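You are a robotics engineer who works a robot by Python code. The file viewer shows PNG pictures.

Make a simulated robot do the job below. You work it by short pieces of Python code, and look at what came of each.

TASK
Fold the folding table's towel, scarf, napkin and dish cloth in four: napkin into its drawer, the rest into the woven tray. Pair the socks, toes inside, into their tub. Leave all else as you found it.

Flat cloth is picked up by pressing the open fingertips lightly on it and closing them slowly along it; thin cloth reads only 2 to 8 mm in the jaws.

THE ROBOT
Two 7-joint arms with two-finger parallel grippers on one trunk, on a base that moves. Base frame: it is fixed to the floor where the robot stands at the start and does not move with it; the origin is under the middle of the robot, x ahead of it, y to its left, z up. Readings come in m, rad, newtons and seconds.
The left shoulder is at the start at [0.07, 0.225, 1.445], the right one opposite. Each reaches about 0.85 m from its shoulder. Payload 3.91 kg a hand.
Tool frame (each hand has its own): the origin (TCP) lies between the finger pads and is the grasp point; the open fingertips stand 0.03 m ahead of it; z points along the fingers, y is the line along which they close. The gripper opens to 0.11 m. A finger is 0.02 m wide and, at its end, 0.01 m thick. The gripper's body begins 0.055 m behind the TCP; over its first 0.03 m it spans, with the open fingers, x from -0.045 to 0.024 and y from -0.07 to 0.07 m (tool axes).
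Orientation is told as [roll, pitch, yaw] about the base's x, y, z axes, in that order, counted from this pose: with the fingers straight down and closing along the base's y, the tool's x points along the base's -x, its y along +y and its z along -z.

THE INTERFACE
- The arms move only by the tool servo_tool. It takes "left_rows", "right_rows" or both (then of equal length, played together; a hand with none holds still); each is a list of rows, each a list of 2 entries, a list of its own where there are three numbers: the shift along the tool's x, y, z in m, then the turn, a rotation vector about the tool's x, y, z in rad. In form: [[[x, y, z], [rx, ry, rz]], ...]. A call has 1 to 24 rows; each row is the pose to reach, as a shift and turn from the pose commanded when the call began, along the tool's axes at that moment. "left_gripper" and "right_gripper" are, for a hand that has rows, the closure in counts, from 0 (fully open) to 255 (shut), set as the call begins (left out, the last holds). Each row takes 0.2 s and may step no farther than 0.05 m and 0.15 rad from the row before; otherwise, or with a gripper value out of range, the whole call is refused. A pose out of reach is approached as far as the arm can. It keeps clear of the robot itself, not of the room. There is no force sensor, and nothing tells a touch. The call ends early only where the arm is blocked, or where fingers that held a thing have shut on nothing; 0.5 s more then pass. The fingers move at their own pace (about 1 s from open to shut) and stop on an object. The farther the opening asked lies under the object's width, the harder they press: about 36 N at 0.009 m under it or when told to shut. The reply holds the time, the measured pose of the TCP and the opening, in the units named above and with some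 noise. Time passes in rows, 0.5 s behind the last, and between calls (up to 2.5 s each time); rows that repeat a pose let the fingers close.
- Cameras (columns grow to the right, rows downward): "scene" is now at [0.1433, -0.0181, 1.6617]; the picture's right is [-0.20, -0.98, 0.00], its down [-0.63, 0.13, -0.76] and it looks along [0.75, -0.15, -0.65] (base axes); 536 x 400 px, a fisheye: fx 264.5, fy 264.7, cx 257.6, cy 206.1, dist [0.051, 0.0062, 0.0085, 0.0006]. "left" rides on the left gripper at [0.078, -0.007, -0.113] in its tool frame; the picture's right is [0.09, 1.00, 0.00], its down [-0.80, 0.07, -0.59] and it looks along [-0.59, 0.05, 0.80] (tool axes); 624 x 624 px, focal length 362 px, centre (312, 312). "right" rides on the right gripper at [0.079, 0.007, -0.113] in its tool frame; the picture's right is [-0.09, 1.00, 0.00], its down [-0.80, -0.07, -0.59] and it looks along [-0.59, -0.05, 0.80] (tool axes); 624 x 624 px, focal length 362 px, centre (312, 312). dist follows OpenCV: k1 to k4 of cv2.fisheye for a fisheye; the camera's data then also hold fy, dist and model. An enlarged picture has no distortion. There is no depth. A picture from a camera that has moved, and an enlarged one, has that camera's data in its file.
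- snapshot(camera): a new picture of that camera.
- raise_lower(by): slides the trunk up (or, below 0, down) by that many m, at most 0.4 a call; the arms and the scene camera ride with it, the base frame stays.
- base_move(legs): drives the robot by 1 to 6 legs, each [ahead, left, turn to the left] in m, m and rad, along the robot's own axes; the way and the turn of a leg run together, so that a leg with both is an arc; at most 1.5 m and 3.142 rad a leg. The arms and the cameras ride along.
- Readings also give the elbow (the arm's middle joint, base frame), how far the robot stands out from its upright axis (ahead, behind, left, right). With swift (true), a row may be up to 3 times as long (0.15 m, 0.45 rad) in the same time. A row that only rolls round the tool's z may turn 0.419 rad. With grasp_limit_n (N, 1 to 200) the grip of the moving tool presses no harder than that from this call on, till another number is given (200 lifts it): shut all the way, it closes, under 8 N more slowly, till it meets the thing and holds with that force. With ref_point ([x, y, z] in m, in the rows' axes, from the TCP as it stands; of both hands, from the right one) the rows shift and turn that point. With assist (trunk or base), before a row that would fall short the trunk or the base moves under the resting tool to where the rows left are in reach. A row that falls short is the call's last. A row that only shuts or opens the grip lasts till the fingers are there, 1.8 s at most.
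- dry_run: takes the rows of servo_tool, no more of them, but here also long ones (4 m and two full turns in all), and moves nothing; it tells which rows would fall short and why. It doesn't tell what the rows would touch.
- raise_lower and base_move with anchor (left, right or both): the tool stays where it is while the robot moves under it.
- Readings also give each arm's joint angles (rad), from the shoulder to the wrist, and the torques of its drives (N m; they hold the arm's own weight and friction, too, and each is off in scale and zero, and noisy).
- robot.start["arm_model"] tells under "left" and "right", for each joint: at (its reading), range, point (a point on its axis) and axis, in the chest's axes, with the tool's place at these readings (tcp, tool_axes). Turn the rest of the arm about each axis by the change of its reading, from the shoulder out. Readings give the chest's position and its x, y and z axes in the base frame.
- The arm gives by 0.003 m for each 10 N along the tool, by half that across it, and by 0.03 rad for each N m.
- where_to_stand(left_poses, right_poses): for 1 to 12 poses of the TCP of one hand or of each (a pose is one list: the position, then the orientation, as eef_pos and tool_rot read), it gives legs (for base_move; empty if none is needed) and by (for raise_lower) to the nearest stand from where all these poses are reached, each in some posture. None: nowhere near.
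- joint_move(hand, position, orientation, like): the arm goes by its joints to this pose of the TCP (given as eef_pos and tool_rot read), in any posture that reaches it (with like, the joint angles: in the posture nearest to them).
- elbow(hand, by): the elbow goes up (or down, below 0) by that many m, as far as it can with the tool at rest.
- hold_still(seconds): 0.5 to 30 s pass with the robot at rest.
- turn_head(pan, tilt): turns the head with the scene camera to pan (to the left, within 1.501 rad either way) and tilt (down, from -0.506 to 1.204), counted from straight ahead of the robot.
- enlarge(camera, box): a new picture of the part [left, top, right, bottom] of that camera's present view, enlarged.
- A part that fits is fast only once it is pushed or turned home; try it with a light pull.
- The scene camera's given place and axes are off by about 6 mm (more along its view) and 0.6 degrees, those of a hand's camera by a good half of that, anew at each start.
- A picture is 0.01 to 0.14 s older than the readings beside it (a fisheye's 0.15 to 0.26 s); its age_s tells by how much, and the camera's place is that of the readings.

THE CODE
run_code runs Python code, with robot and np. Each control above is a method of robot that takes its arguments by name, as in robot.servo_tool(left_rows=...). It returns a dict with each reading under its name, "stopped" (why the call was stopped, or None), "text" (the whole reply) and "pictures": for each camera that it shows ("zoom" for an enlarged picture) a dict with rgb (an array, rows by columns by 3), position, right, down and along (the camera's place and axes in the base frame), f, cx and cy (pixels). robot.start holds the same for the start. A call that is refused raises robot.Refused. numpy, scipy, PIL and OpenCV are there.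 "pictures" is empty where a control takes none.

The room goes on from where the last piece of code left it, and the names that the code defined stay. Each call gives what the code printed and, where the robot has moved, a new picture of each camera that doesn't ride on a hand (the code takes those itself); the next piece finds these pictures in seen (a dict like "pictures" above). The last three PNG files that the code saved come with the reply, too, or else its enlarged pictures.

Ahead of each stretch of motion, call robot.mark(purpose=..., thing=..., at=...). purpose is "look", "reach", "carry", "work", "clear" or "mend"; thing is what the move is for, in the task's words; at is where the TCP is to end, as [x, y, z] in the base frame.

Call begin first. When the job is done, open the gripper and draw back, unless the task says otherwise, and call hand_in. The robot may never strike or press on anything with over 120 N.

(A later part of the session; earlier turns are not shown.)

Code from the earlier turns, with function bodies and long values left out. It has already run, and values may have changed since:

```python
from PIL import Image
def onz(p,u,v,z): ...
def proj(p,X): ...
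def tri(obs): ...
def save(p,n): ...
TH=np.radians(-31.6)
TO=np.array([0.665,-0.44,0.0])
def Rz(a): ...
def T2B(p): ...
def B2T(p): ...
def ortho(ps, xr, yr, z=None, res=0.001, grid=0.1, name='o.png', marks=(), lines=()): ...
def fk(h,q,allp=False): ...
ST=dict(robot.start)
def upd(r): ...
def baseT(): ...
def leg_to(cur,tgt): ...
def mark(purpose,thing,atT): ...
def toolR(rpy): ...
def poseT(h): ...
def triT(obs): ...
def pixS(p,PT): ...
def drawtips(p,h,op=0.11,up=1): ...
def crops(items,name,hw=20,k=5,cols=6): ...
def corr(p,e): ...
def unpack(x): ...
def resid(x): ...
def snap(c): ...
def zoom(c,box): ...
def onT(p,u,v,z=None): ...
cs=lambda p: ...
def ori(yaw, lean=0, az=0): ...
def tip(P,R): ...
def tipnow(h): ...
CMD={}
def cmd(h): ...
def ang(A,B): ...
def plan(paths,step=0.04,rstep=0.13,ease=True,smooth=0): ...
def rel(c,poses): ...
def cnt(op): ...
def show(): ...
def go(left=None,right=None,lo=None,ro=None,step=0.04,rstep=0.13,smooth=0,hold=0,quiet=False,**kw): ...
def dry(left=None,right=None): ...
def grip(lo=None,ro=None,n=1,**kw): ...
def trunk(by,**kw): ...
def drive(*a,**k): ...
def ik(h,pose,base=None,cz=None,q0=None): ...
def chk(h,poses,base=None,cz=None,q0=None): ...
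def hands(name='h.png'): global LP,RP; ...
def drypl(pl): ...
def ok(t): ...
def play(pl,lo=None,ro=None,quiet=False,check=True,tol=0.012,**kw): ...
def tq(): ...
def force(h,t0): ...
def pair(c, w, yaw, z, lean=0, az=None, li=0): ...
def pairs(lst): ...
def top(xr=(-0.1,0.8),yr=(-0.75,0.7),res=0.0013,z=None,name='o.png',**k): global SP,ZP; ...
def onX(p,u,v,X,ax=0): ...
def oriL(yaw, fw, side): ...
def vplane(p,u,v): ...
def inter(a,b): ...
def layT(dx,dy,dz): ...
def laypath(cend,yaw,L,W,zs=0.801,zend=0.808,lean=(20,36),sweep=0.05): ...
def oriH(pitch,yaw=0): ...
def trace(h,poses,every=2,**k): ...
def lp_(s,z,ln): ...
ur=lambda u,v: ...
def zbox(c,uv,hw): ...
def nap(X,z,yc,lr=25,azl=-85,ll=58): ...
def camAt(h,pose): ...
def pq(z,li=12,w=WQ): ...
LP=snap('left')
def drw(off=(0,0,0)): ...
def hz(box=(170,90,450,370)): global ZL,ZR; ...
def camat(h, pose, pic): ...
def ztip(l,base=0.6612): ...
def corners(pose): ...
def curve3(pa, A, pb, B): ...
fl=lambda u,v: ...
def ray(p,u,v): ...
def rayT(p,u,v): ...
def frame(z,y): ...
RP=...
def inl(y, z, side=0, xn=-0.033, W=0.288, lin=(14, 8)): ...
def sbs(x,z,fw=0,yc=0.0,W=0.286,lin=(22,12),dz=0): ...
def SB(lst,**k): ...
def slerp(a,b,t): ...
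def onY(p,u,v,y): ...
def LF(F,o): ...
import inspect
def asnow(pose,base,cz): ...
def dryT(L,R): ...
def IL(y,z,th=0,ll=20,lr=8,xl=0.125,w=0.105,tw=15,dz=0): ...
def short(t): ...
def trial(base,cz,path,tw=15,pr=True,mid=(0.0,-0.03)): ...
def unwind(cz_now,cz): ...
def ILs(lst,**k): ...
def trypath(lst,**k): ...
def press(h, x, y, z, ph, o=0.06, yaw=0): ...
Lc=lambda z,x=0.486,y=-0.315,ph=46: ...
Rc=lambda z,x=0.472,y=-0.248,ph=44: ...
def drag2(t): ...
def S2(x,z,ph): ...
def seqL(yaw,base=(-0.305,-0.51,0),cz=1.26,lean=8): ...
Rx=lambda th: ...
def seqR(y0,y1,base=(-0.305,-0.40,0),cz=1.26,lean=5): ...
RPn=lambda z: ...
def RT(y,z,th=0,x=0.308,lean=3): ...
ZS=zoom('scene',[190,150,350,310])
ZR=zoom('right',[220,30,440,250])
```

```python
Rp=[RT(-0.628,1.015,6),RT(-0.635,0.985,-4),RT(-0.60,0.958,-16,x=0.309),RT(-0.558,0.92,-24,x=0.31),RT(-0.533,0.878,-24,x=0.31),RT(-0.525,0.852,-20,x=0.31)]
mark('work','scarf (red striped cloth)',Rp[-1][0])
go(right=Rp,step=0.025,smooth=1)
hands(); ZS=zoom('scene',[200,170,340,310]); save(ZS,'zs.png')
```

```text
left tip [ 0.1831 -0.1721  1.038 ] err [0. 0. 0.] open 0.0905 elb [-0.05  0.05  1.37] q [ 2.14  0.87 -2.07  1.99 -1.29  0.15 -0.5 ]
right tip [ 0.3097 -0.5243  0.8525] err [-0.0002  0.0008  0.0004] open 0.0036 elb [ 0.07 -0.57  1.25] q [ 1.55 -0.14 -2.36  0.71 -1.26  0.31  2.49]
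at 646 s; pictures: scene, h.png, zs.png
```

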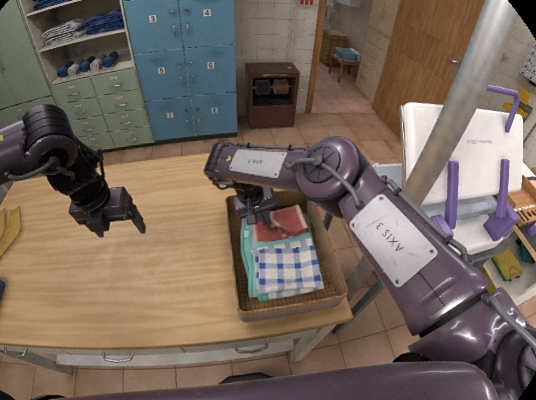

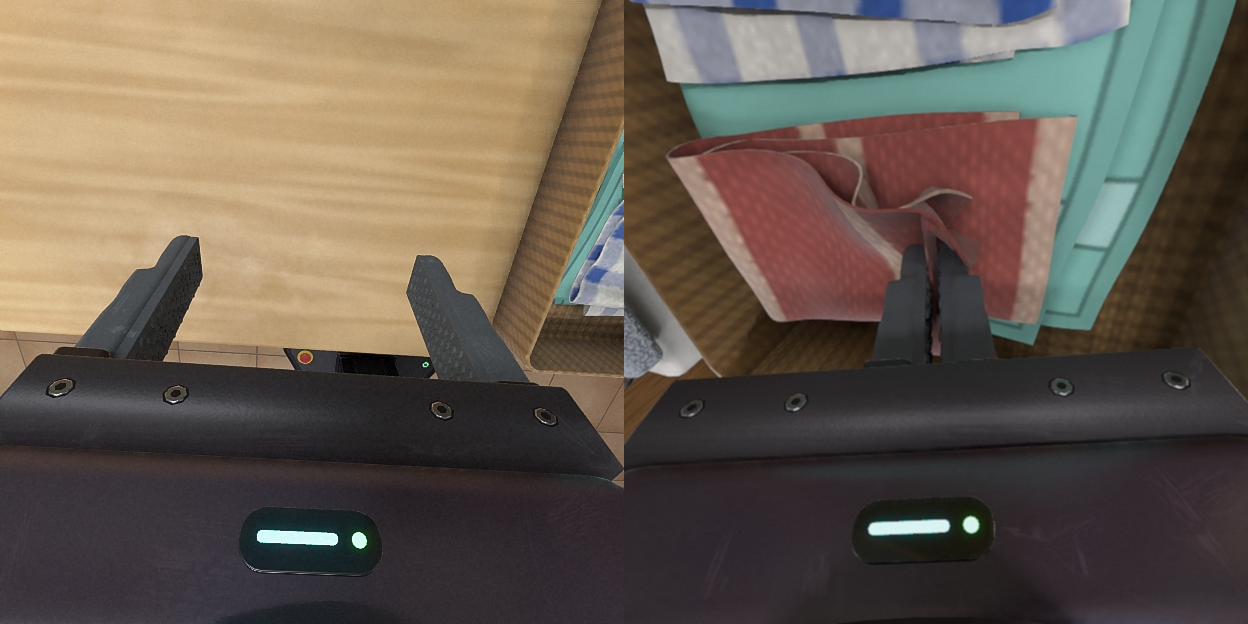

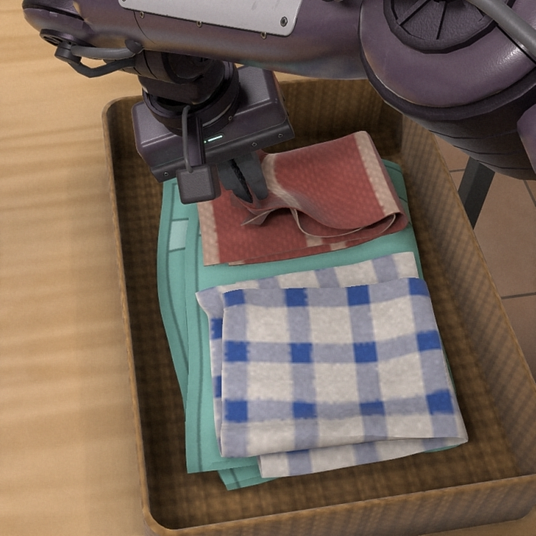

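```python
print('crease',triT([(RP,44,156),(ZS,410,222)]),triT([(RP,152,318),(ZS,363,132)]))
mark('clear','scarf (red striped cloth)',RT(-0.52,0.91,-5)[0])
go(right=[RT(-0.512,0.856,-16,x=0.31)],ro=0.056,hold=2,quiet=True)
go(right=[RT(-0.505,0.88,-10,x=0.31),RT(-0.515,0.91,-4,x=0.31)],step=0.025)
hands(); ZS=zoom('scene',[200,170,340,310]); save(ZS,'zs.png')
```

```text
crease (array([ 0.2622, -0.6484,  0.8564]), array([0.0023, 0.0023])) (array([ 0.3614, -0.6336,  0.8552]), array([0.0001, 0.0001]))
left tip [ 0.1831 -0.1723  1.038 ] err [0. 0. 0.] open 0.0905 elb [-0.05  0.05  1.37] q [ 2.14  0.87 -2.08  1.99 -1.29  0.15 -0.5 ]
right tip [ 0.3092 -0.5145  0.9106] err [-0.001   0.0006  0.0006] open 0.0559 elb [ 0.07 -0.66  1.3 ] q [ 1.71  0.18 -2.13  1.08 -1.18  0.28  2.51]
at 649 s; pictures: scene, h.png, zs.png
```

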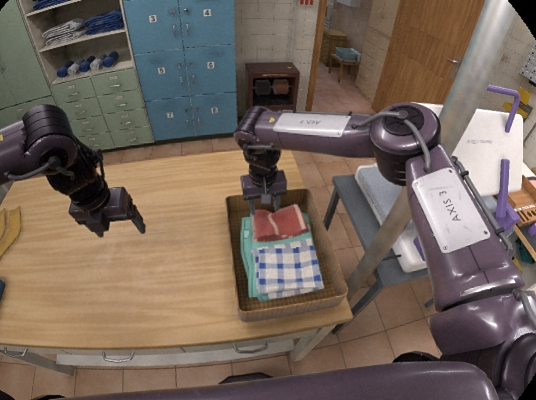

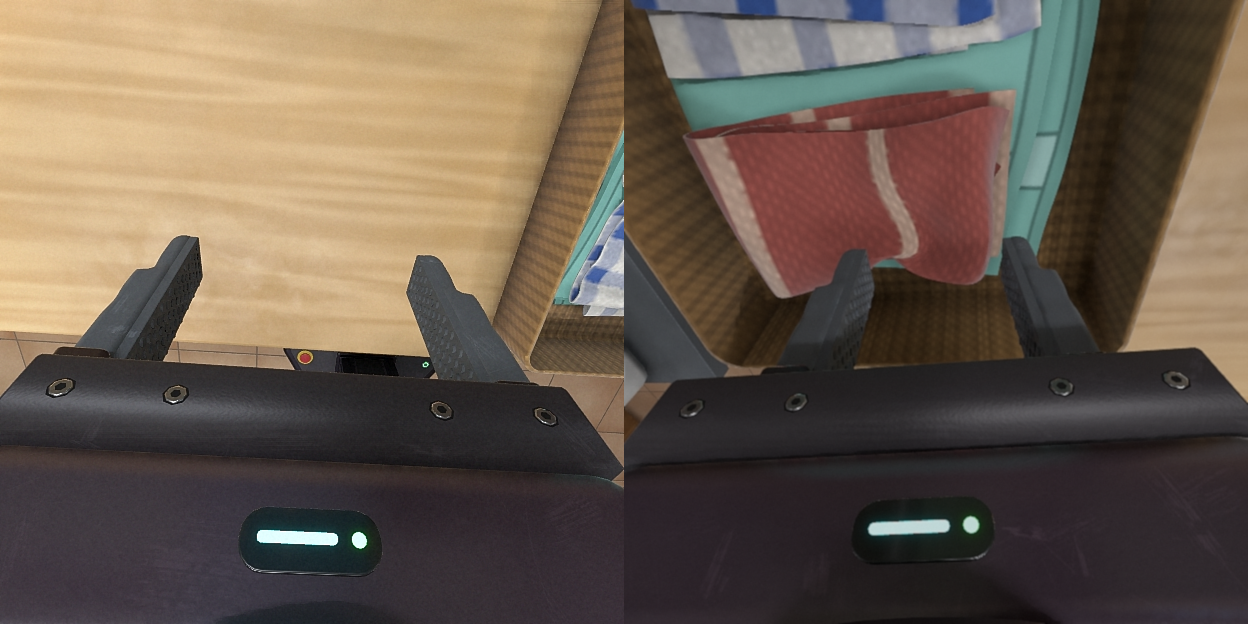

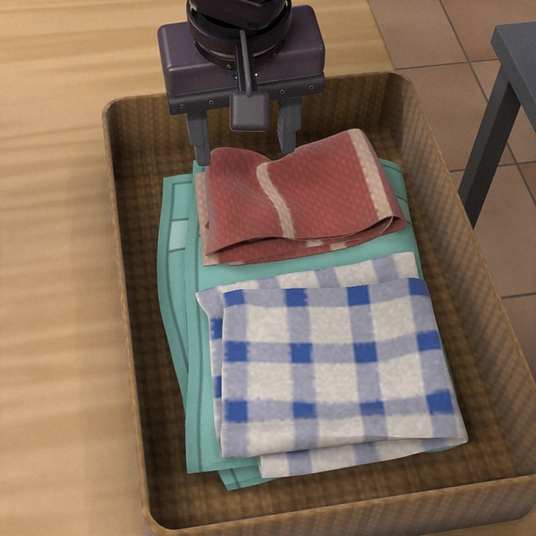

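```python
ZR=zoom('right',[210,70,440,300]); save(ZR,'z.png'); ZS=zoom('scene',[245,195,315,255]); save(ZS,'zs.png')
```

```text
at 649 s; pictures: z.png, zs.png
```

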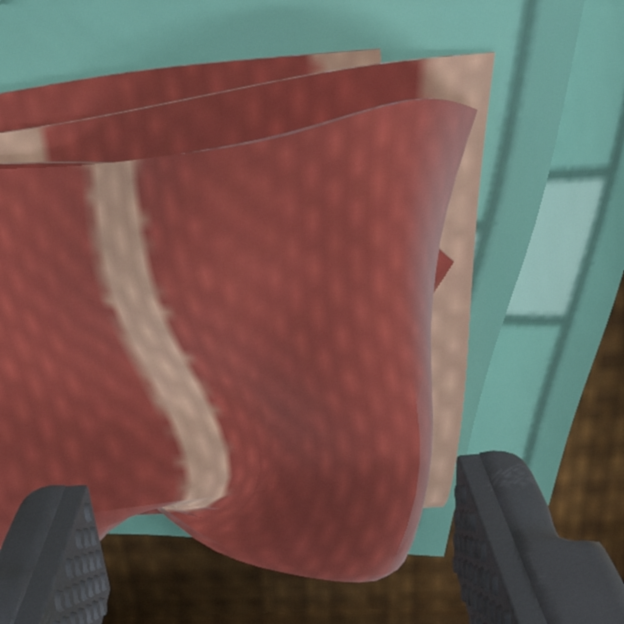

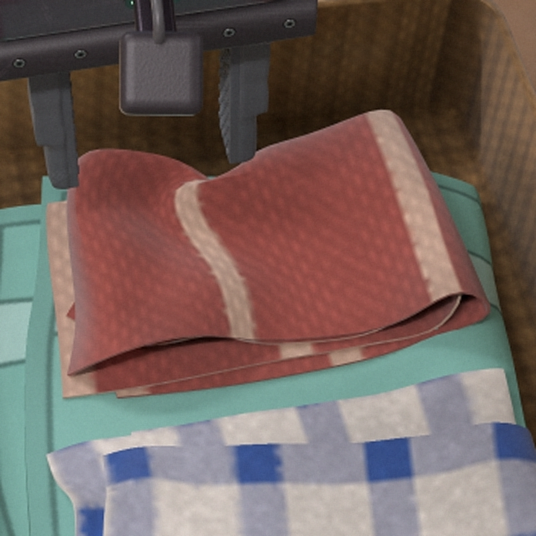

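```python
for n,a,b in(('arch far top',(380,582),(95,150)),('near corner',(476,110),(67,375)),('inner corner',(452,262),(66,316)),('kink',(160,510),(205,178)),('stripe near',(112,162),(243,338)),('stripe far',(205,506),(190,182)),('tail near',(494,53),(65,398)),('tail far',(446,505),(47,203)),('low corner',(380,50),(116,397))): print(n,*triT([(ZR,*a),(ZS,*b)]))
print('near edge'); curve3(ZR,[(440,100),(400,101),(330,120),(250,142)],ZS,[(67,375),(100,360),(140,344),(200,336),(243,338)])
print('far edge'); curve3(ZR,[(220,548),(280,570),(340,581),(390,577),(408,555)],ZS,[(205,178),(185,163),(150,152),(110,149),(85,153),(78,165)])
```

```text
arch far top [ 0.3374 -0.4986  0.8849] [0.0019 0.0019]
near corner [ 0.2658 -0.4781  0.8333] [0.001 0.001]
inner corner [ 0.2941 -0.4817  0.8331] [0.0009 0.0009]
kink [ 0.3357 -0.5458  0.8597] [0.0002 0.0002]
stripe near [ 0.2691 -0.5488  0.8392] [0.0009 0.0009]
stripe far [ 0.3402 -0.539   0.8519] [0.0016 0.0016]
tail near [ 0.2567 -0.4755  0.8316] [0.0016 0.0016]
tail far [ 0.3513 -0.4817  0.8357] [0.001 0.001]
low corner [ 0.2553 -0.4961  0.8296] [0.0009 0.0009]
near edge
(440, 100) [ 0.2627 -0.4844  0.8407] 0.0001 13
(400, 101) [ 0.2609 -0.4919  0.8481] 0.0001 31
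(330, 120) [ 0.262  -0.5044  0.8528] 0.0001 55
(250, 142) [ 0.2652 -0.5191  0.8496] 0.0001 74
far edge
(220, 548) [ 0.3422 -0.5325  0.8662] 0.0 33
(280, 570) [ 0.3519 -0.5202  0.8616] 0.0001 55
(340, 581) [ 0.363  -0.5072  0.8512] 0.0 79
(390, 577) [ 0.3438 -0.4962  0.8752] 0.0013 95
(408, 555) [ 0.321  -0.4929  0.9016] 0.0007 95
at 649 s; pictures: none, as the robot has not moved
```

```python
mark('work','scarf (red striped cloth)',RT(-0.515,0.84,0,x=0.335)[0])
go(right=[RT(-0.472,0.897,-4,x=0.333)],ro=0.004,step=0.018,hold=1,quiet=True)
go(right=[RT(-0.472,0.88,-4,x=0.335),RT(-0.487,0.868,-4,x=0.335),RT(-0.514,0.846,-4,x=0.335),RT(-0.517,0.839,-4,x=0.335)],step=0.014)
ZR=zoom('right',[200,100,440,340]); save(ZR,'z.png'); ZS=zoom('scene',[245,195,315,255]); save(ZS,'zs.png')
```

```text
left tip [ 0.1831 -0.1721  1.038 ] err [0. 0. 0.] open 0.0905 elb [-0.05  0.05  1.37] q [ 2.14  0.87 -2.08  1.99 -1.29  0.15 -0.5 ]
right tip [ 0.335  -0.5159  0.8399] err [0.     0.0012 0.0009] open 0.0038 elb [ 0.07 -0.61  1.24] q [ 1.52  0.02 -2.2   0.71 -1.1   0.33  2.38]
at 653 s; pictures: scene, z.png, zs.png
```

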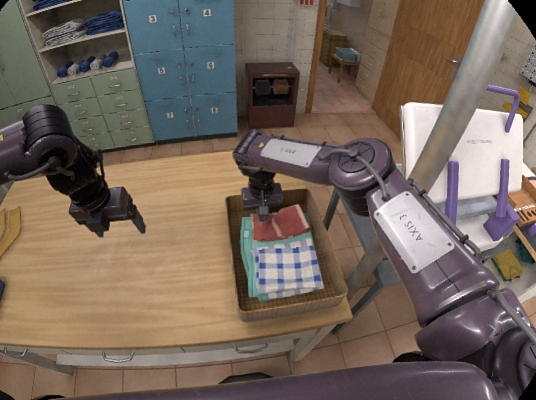

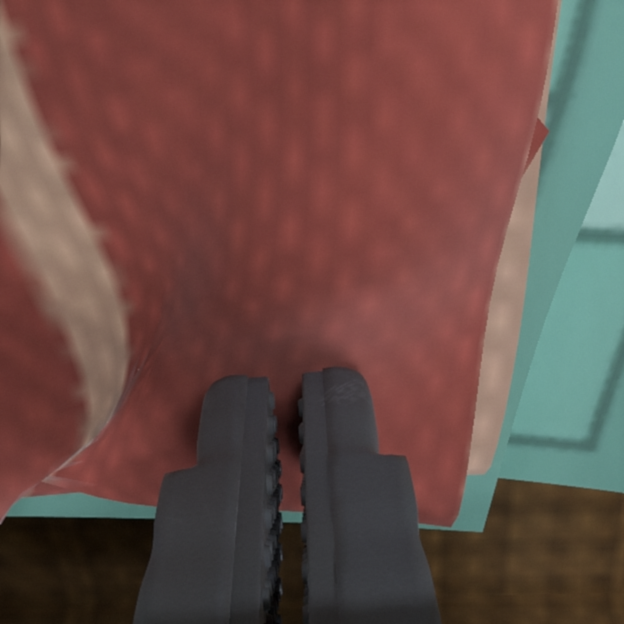

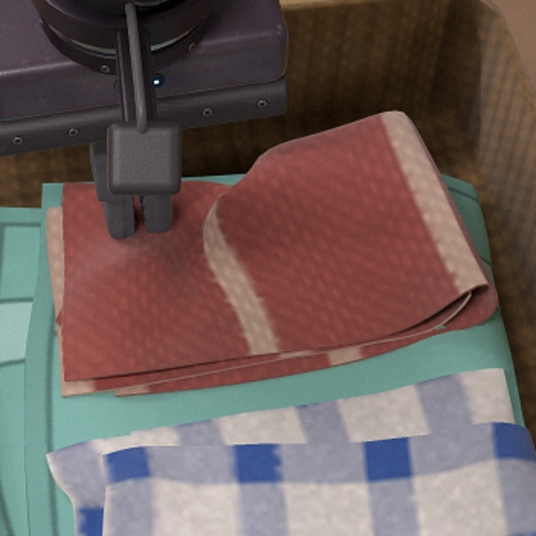

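```python
mark('work','scarf (red striped cloth)',RT(-0.615,0.845,0,x=0.335)[0])
go(right=[RT(-0.503,0.838,-4,x=0.335),RT(-0.50,0.86,-3,x=0.335),RT(-0.53,0.895,-2,x=0.335),RT(-0.585,0.897,0,x=0.337)],step=0.02,quiet=True)
ZS=zoom('scene',[245,195,315,255]); save(ZS,'zs.png'); ZR=zoom('right',[130,70,490,430]); save(ZR,'z.png')
```

```text
at 655 s; pictures: scene, zs.png, z.png
```

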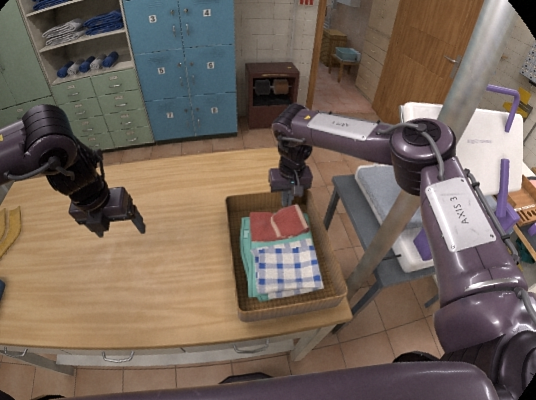

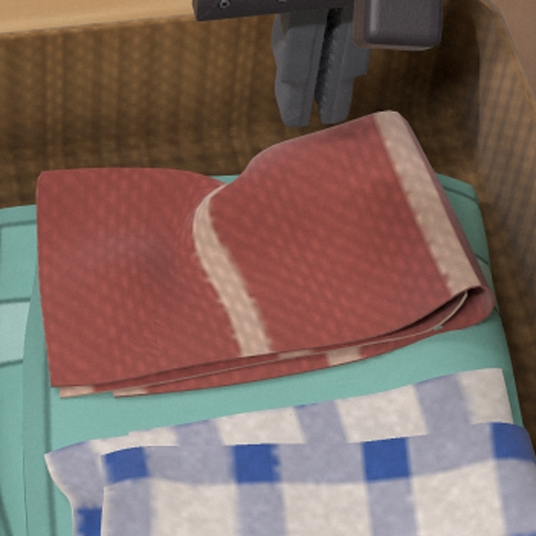

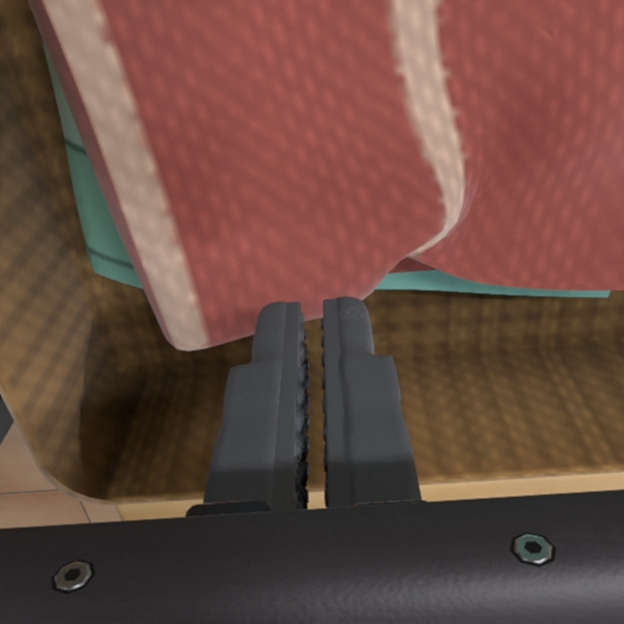

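```python
print(triT([(ZR,186,350),(ZS,388,111)]),triT([(ZR,383,281),(ZS,256,158)]),triT([(ZR,410,257),(ZS,222,184)]))
go(right=[RT(-0.59,0.872,0,x=0.34),RT(-0.598,0.852,0,x=0.342),RT(-0.604,0.841,0,x=0.342)],step=0.014)
ZS=zoom('scene',[245,195,315,255]); save(ZS,'zs.png'); ZR=zoom('right',[130,70,490,430]); save(ZR,'z.png')
```

```text
(array([ 0.3646, -0.6304,  0.856 ]), array([0.0001, 0.0001])) (array([ 0.3362, -0.5654,  0.87  ]), array([0.0012, 0.0012])) (array([ 0.3408, -0.5544,  0.8483]), array([0.0001, 0.0001]))
left tip [ 0.1831 -0.1726  1.0381] err [0. 0. 0.] open 0.0905 elb [-0.05  0.05  1.37] q [ 2.14  0.88 -2.08  1.99 -1.29  0.15 -0.5 ]
right tip [ 0.3426 -0.6036  0.8414] err [0.0006 0.0006 0.0004] open 0.0041 elb [ 0.07 -0.69  1.25] q [ 1.54  0.26 -2.16  0.81 -1.04  0.34  2.24]
at 657 s; pictures: scene, zs.png, z.png
```

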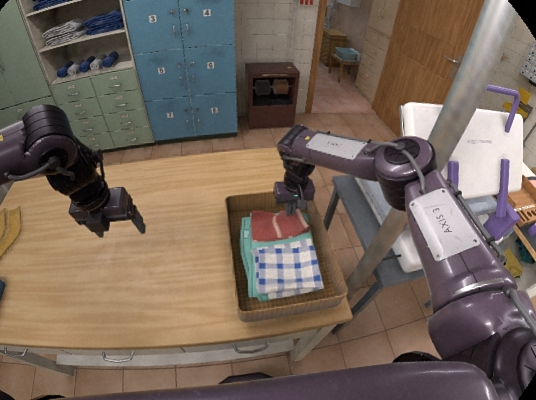

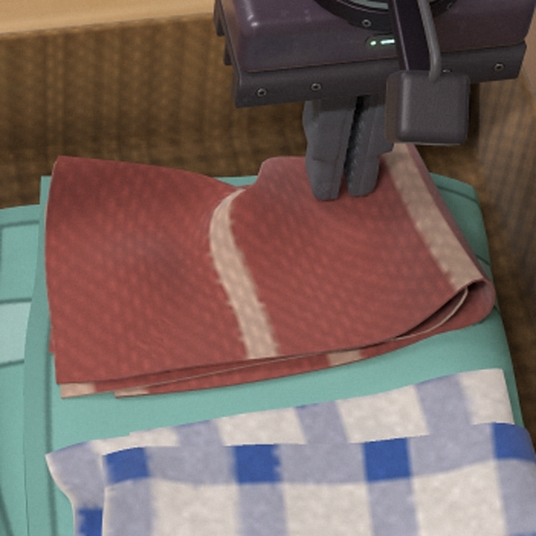

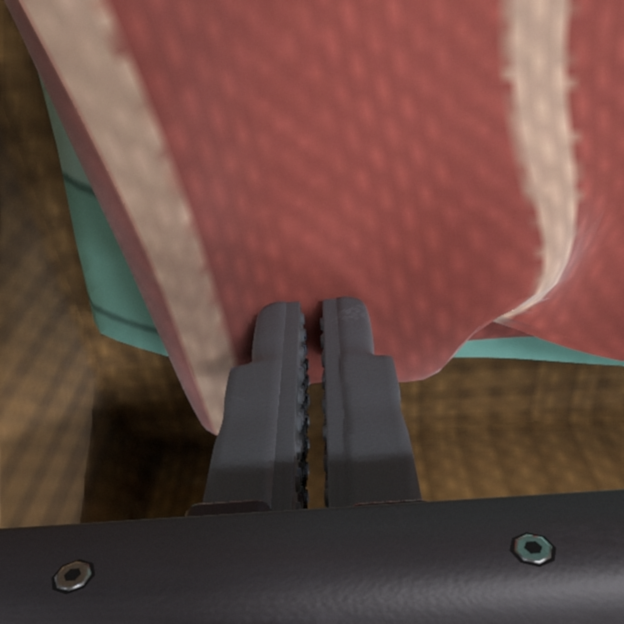

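```python
mark('work','scarf (red striped cloth)',RT(-0.56,0.838,0,x=0.342)[0])
go(right=[RT(-0.598,0.868,0,x=0.342),RT(-0.572,0.876,0,x=0.342)],step=0.02,quiet=True)
go(right=[RT(-0.562,0.866,0,x=0.342),RT(-0.561,0.85,0,x=0.342),RT(-0.561,0.8365,0,x=0.342)],ro=0.036,step=0.012)
ZS0=zoom('scene',[245,195,315,255])
grip(ro=0.062)
ZS=zoom('scene',[245,195,315,255]); save(np.hstack([ZS0['rgb'],ZS['rgb']]),'zs.png'); ZR=zoom('right',[130,70,490,430]); save(ZR,'z.png')
```

```text
left tip [ 0.1831 -0.1726  1.038 ] err [0. 0. 0.] open 0.0905 elb [-0.05  0.05  1.37] q [ 2.14  0.87 -2.08  1.99 -1.29  0.15 -0.5 ]
right tip [ 0.3422 -0.5599  0.8372] err [0.0001 0.0011 0.0007] open 0.036 elb [ 0.07 -0.66  1.24] q [ 1.51  0.18 -2.12  0.76 -1.07  0.31  2.27]
left tip [ 0.1832 -0.1724  1.038 ] err [0. 0. 0.] open 0.0905 elb [-0.05  0.05  1.37] q [ 2.14  0.87 -2.08  1.99 -1.29  0.15 -0.5 ]
right tip [ 0.3422 -0.5596  0.8374] err [0.0002 0.0014 0.0009] open 0.0619 elb [ 0.07 -0.66  1.24] q [ 1.51  0.18 -2.12  0.76 -1.07  0.31  2.27]
at 661 s; pictures: scene, zs.png, z.png
```

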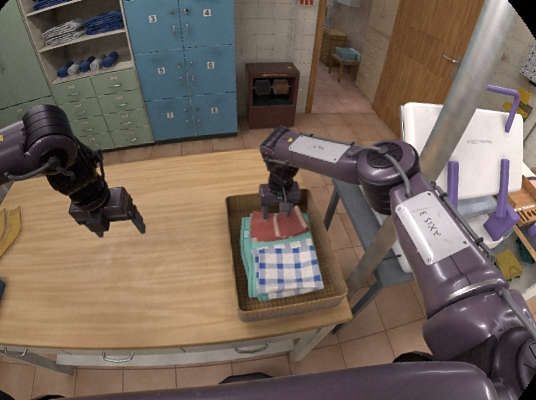

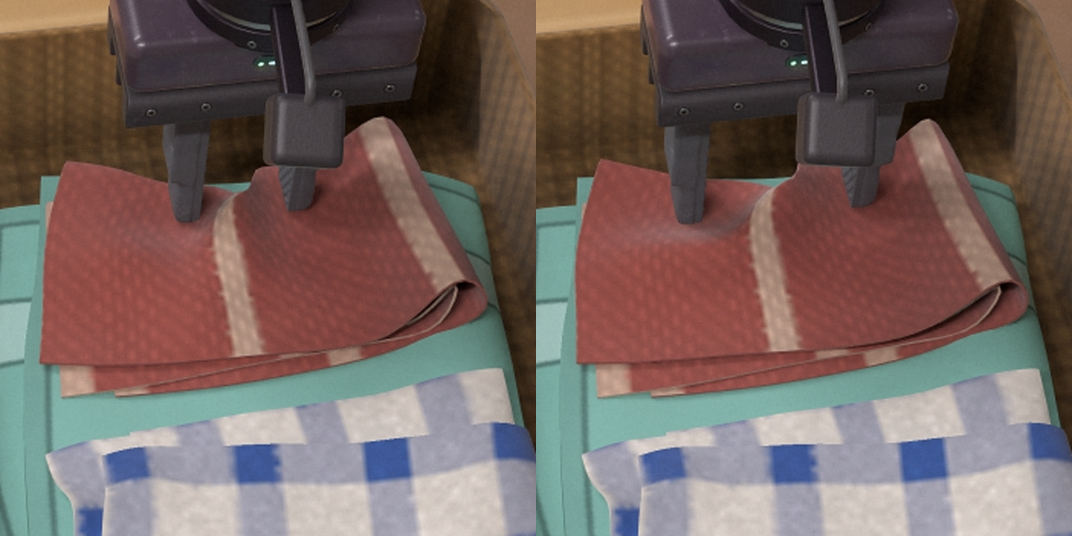

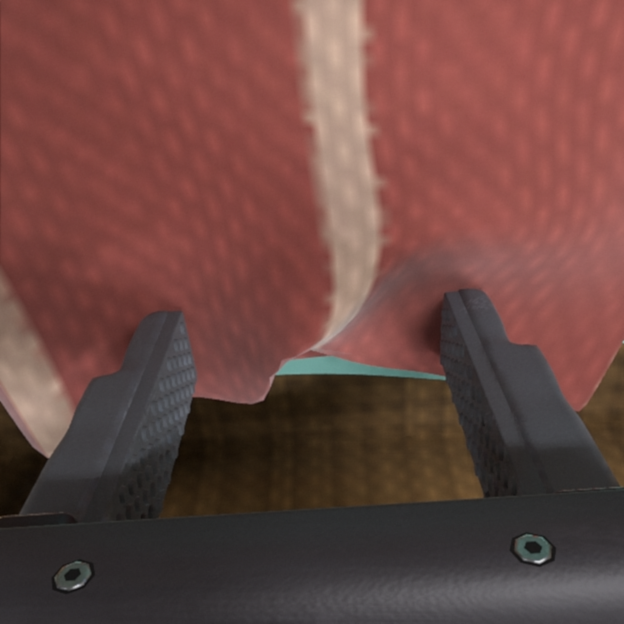

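```python
mark('clear','scarf (red striped cloth)',RT(-0.56,0.93,0,x=0.31)[0])
go(right=[RT(-0.56,0.865,0,x=0.34),RT(-0.555,0.93,0,x=0.31)],step=0.03)
ZS=zoom('scene',[245,195,315,255]); save(ZS,'zs.png'); ZR=zoom('right',[130,20,490,380]); save(ZR,'z.png')
```

```text
left tip [ 0.1833 -0.1727  1.0381] err [0. 0. 0.] open 0.0905 elb [-0.05  0.05  1.37] q [ 2.14  0.87 -2.08  1.99 -1.29  0.15 -0.5 ]
right tip [ 0.3096 -0.5538  0.9306] err [-0.0005  0.0012  0.0006] open 0.0619 elb [ 0.06 -0.71  1.3 ] q [ 1.72  0.36 -2.03  1.16 -1.21  0.25  2.4 ]
at 663 s; pictures: scene, zs.png, z.png
```

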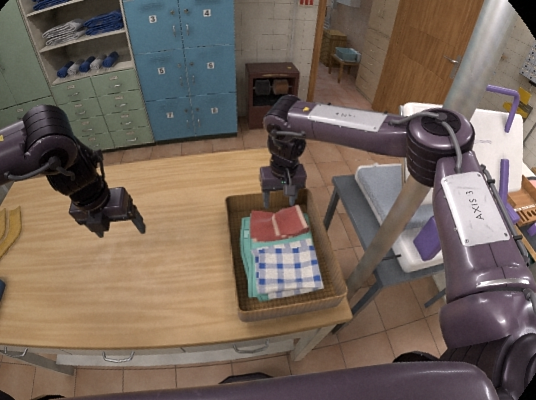

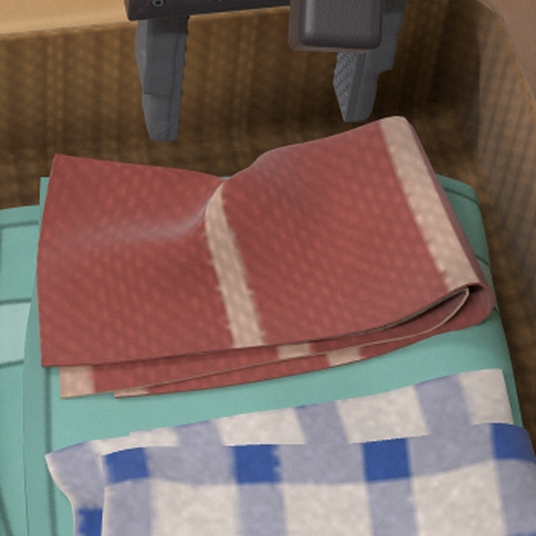

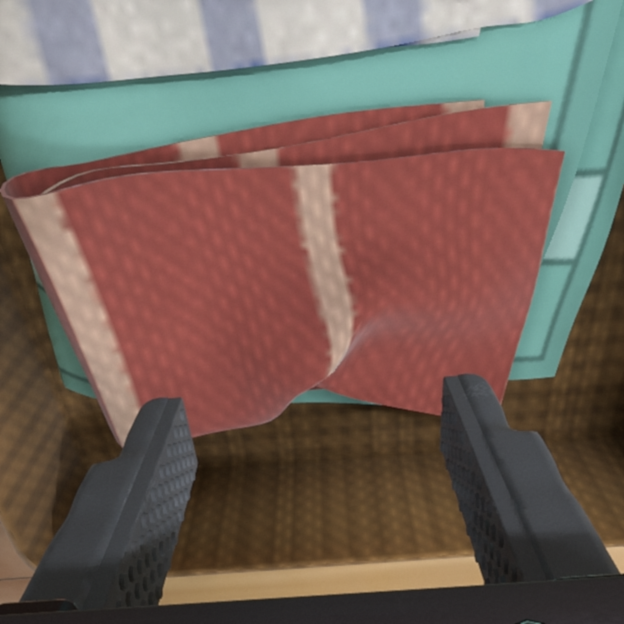

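```python
mark('clear','scarf (red striped cloth)',(0.19,-0.60,1.07))
go(right=[tip((0.27,-0.565,1.0),ori(60,4,0)),tip((0.19,-0.60,1.04),ori(147,8,0))],ro=0.066,step=0.04,rstep=0.3 if False else 0.145,smooth=1)
ZS=zoom('scene',[215,180,355,320]); save(ZS,'zs.png')
mark('look','socks',(0.19,-0.60,1.07))
upd(robot.turn_head(pan=1.25,tilt=0.65)); SP=snap('scene'); save(SP,'s.png')
ortho([SP],(-1.2,1.0),(-0.2,2.0),z=0.0,res=0.0035,grid=0.2,name='o.png')
```

```text
left tip [ 0.1833 -0.1729  1.0379] err [0. 0. 0.] open 0.0905 elb [-0.05  0.05  1.37] q [ 2.14  0.87 -2.08  1.99 -1.29  0.15 -0.5 ]
right tip [ 0.1886 -0.5993  1.0405] err [-0.0014  0.0007  0.0005] open 0.066 elb [-0.04 -0.81  1.41] q [ 2.26  0.74 -2.23  1.96 -1.17  0.26  0.16]
at 669 s; pictures: scene, zs.png, s.png, o.png
```

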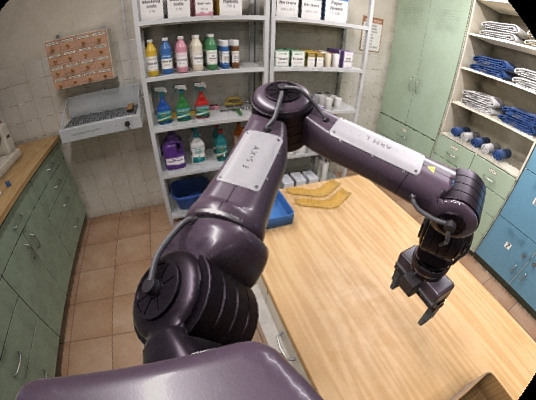

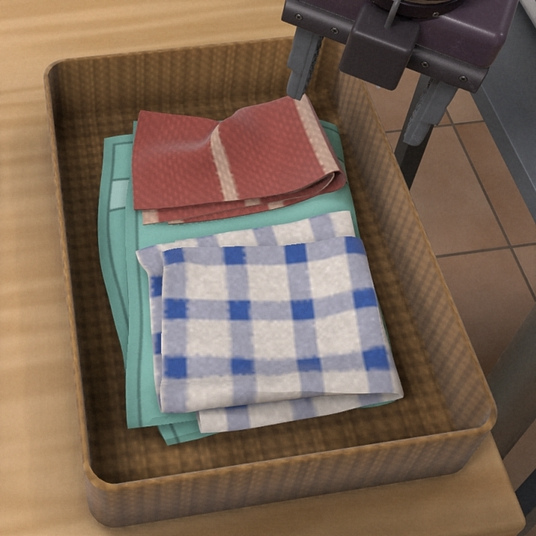

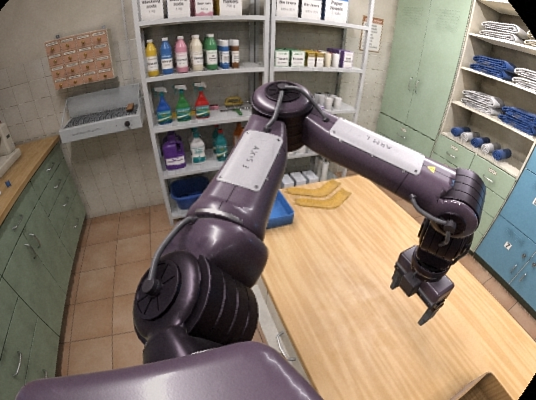

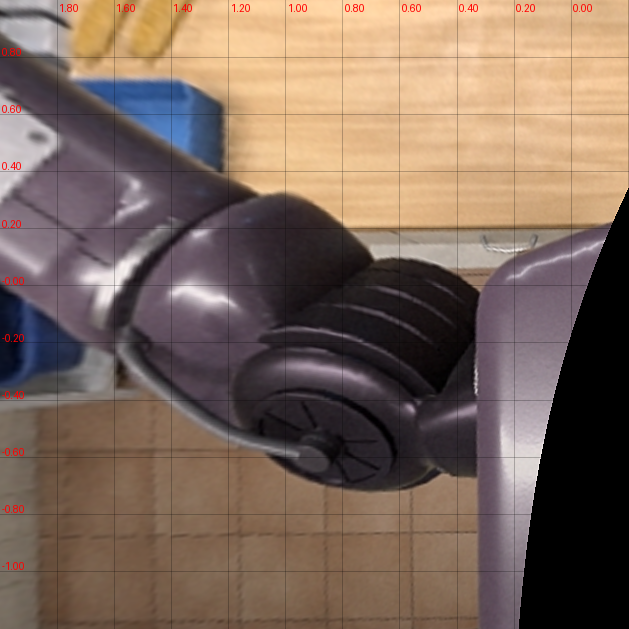

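```python
print(ST.get('stands out'))
ZS=zoom('scene',[250,150,370,240]); save(ZS,'zs.png')
```

```text
[0.56, 0.26, 0.52, 0.49]
at 669 s; pictures: zs.png
```

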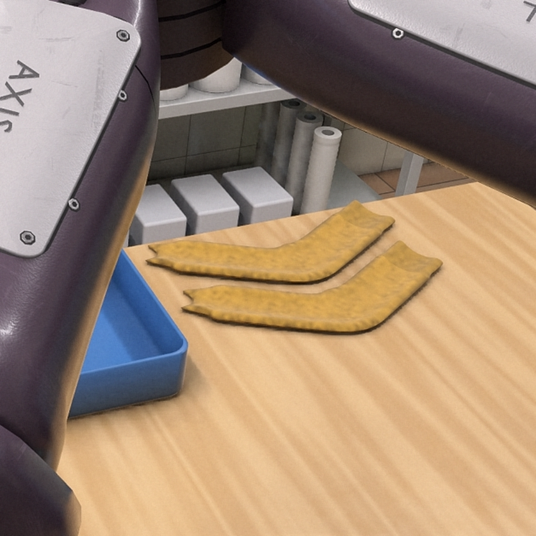

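```python
mark('reach','socks',(0.16,0.55,1.07))
drive([-0.44,0.60,np.radians(-10)],[-0.32,1.0,np.radians(-50)],[0.38,1.05,np.radians(-90)])
upd(robot.turn_head(pan=0.0,tilt=0.92)); show()
hands(); top((-0.05,0.7),(0.3,0.72),res=0.0008,grid=0.05)
```

```text
legs [[-0.225  0.988 -0.18 ]
 [-0.098  0.415 -0.698]
 [ 0.196  0.689 -0.698]] base [ 0.3737  1.0507 -1.5615]
left tip [0.599  0.5704 1.0382] err [0. 0. 0.] open 0.0905 elb [0.82 0.81 1.37] q [ 2.14  0.87 -2.08  1.99 -1.29  0.15 -0.5 ]
right tip [0.1726 0.5628 1.0404] err [0. 0. 0.] open 0.066 elb [-0.04  0.79  1.41] q [ 2.26  0.74 -2.23  1.96 -1.17  0.26  0.16]
at 682 s; pictures: scene, h.png, o.png
```

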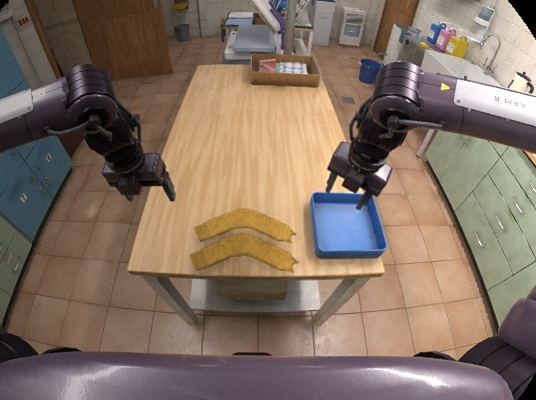

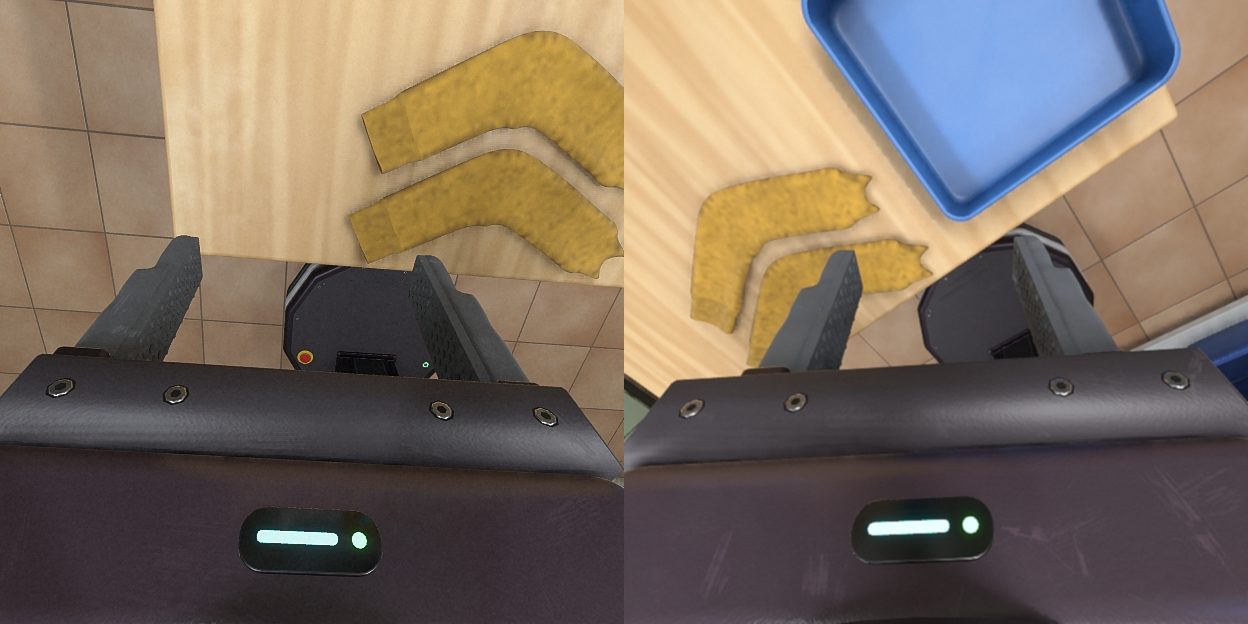

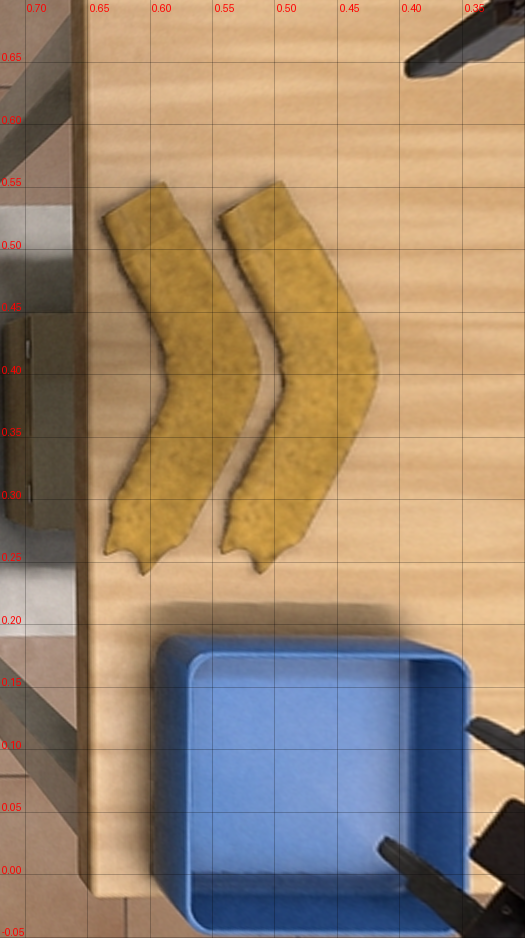

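```python
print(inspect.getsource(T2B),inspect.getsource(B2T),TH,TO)
TH0,TO0=TH,np.array(TO).copy()
o_=T2B([0.40,0.65,0.0]); TH=TH0-np.pi/2
TO=np.array(o_[:len(TO0)]); CMD.clear()
print(baseT()); show()
ZL=zoom('left',[330,10,624,304]); ZR=zoom('right',[50,130,320,400]); save(np.hstack([ZL['rgb'],ZR['rgb']]),'z.png')
ZS=zoom('scene',[183,190,305,290]); save(ZS,'zs.png')
ortho([ZS],(-0.02,0.27),(-0.2,0.2),z=0.806,res=0.0005,grid=0.05,name='o.png');
```

```text
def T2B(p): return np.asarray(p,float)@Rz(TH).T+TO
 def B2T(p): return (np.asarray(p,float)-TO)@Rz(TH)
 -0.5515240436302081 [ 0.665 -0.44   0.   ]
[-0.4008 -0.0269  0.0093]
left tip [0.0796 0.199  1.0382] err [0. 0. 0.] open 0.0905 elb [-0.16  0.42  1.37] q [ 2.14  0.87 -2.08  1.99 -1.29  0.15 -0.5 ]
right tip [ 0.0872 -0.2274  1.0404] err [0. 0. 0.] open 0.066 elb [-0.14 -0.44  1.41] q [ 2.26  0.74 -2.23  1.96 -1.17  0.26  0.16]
at 682 s; pictures: z.png, zs.png, o.png
```

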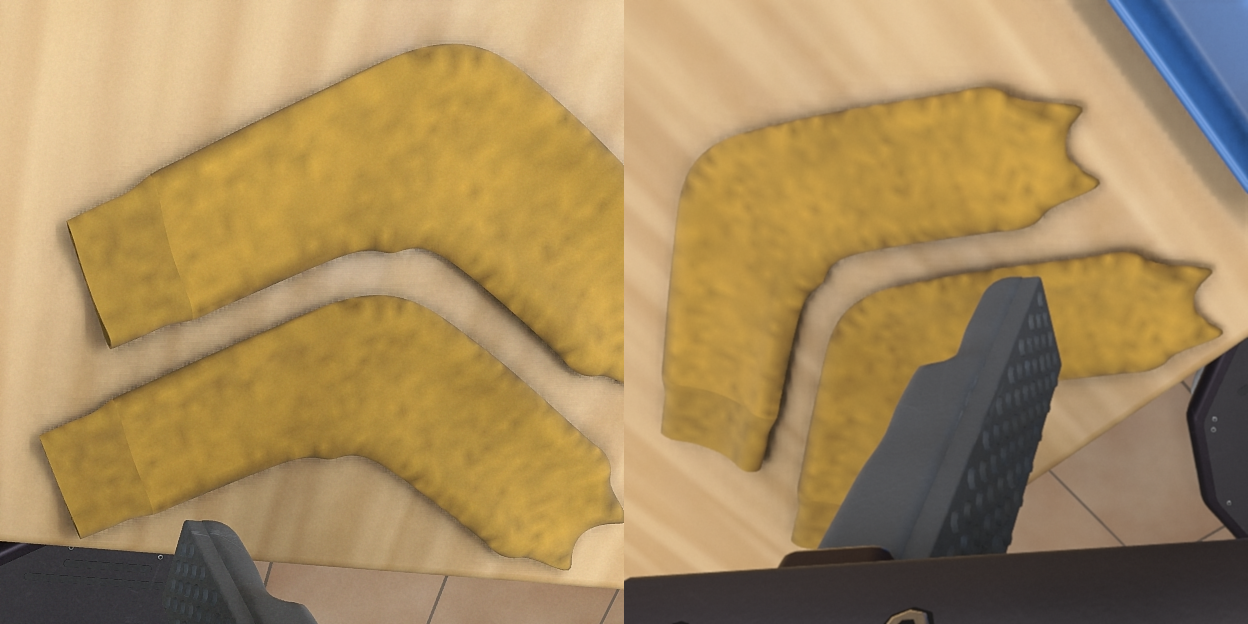

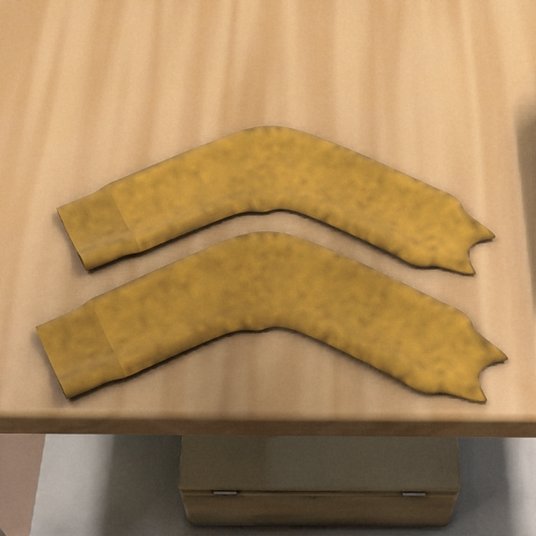

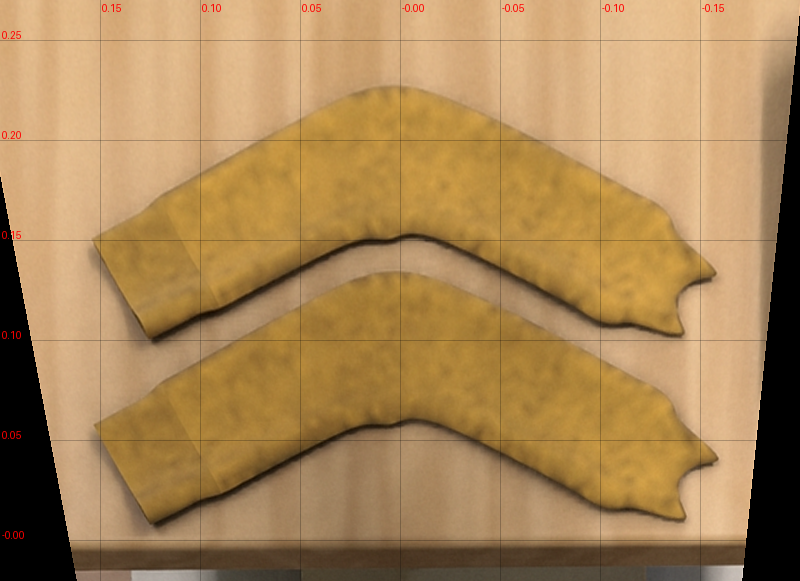

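```python
print(triT([(ZL,67,221),(ZS,57,208)]),triT([(ZL,111,348),(ZS,88,269)]),triT([(ZR,457,107),(ZS,495,237)]),triT([(ZR,475,184),(ZS,474,274)]))
CF=np.array([0.134,0.121]); TF=np.array([0.1295,-0.127]); YL,YR=-61,65
def HL(xy,z,lean=0,yaw=None): 
    y=YL if yaw is None else yaw; return tip((xy[0],xy[1],z),ori(y,lean,y))
def HR(xy,z,lean=0,yaw=None): 
    y=YR if yaw is None else yaw; return tip((xy[0],xy[1],z),ori(y,lean,y))
l0=cmd('left'); r0=cmd('right')
Lp=[tip((0.115,0.15,0.93),slerp(l0[1],HL(CF,0)[1],0.6)),HL(CF,0.865),HL(CF,0.845)]
Rp=[tip((0.115,-0.165,0.945),slerp(r0[1],HR(TF,0)[1],0.6)),HR(TF,0.865),HR(TF,0.845)]
pl=plan({'left':Lp,'right':Rp},0.04,0.145,smooth=1); t=drypl(pl); print(short(t))
if ok(t):
    mark('reach','socks',Rp[-1][0]); play(pl,lo=0.068,ro=0.067); hands()
    ortho([LP],(0.0,0.24),(0.02,0.2),z=0.805,res=0.0004,grid=0.02,name='ol.png'); ortho([RP],(0.0,0.24),(-0.2,-0.02),z=0.805,res=0.0004,grid=0.02,name='or.png')
    save(np.hstack([np.array(Image.open('ol.png')),np.array(Image.open('or.png'))]),'o.png')
```

```text
(array([0.1516, 0.1545, 0.8038]), array([0.0005, 0.0005])) (array([0.1016, 0.1253, 0.805 ]), array([0.0009, 0.0009])) (array([ 0.1352, -0.157 ,  0.8043]), array([0.002, 0.002])) (array([ 0.1052, -0.1403,  0.8039]), array([0.0017, 0.0017]))
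every row is in reach
left tip [0.1344 0.1223 0.8452] err [0.0003 0.0014 0.0002] open 0.0682 elb [-0.06  0.31  1.25] q [ 1.51  0.45 -1.92  1.34 -1.19  0.03  1.4 ]
right tip [ 0.1305 -0.1255  0.8451] err [0.001  0.0015 0.0001] open 0.066 elb [-0.04 -0.32  1.27] q [ 1.61  0.3  -2.1   1.35 -1.08  0.15  1.52]
at 687 s; pictures: scene, ol.png, or.png, o.png
```

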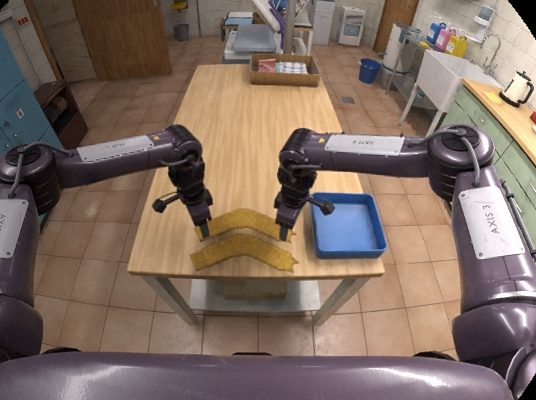

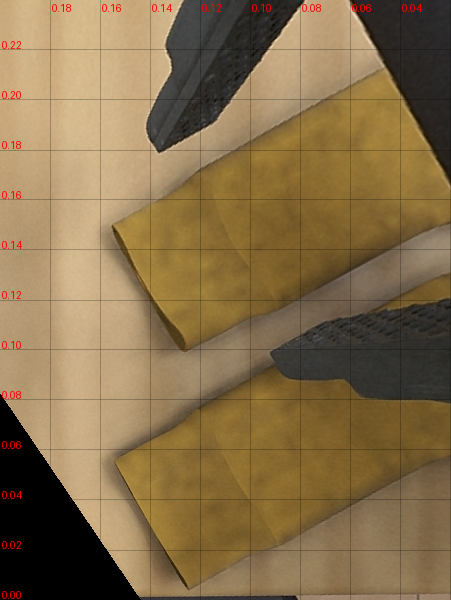

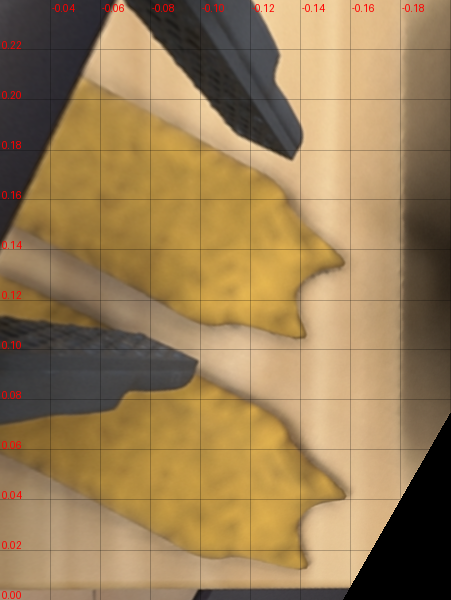

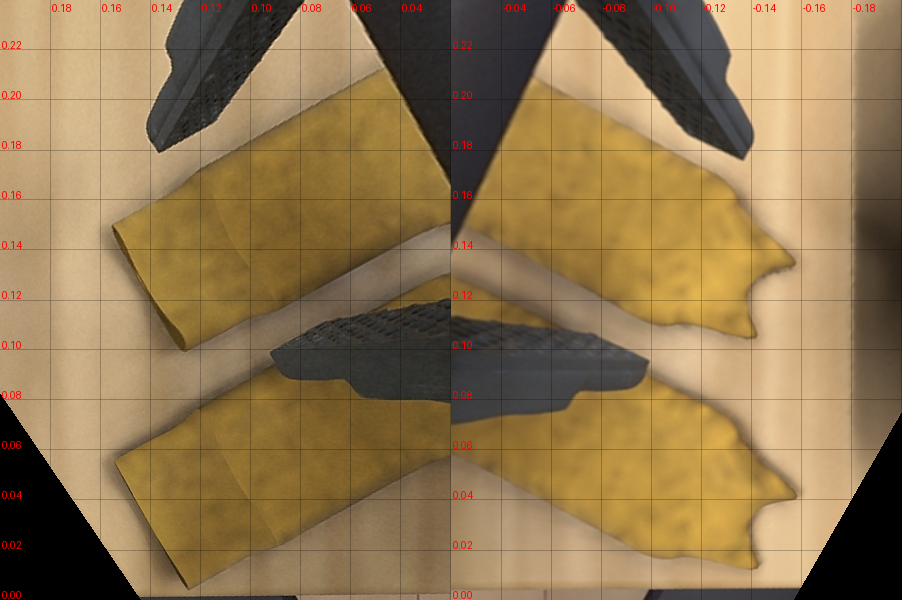

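```python
CF=np.array([0.134,0.122]); TF=np.array([0.136,-0.1255])
mark('reach','socks',HR(TF,0.8005)[0])
go(left=[HL(CF,0.815),HL(CF,0.8005)],right=[HR(TF,0.815),HR(TF,0.8005)],ro=0.07,step=0.015)
hz((170,130,450,410)); Z0=np.hstack([ZL['rgb'],ZR['rgb']])
```

```text
left tip [0.1346 0.1232 0.8008] err [0.0005 0.0012 0.0003] open 0.0682 elb [-0.06  0.3   1.22] q [ 1.43  0.41 -1.94  1.25 -1.12  0.    1.36]
right tip [ 0.1376 -0.1244  0.8007] err [0.0017 0.0011 0.0002] open 0.0701 elb [-0.03 -0.31  1.24] q [ 1.52  0.24 -2.12  1.21 -1.02  0.14  1.47]
at 688 s; pictures: scene, z.png
```

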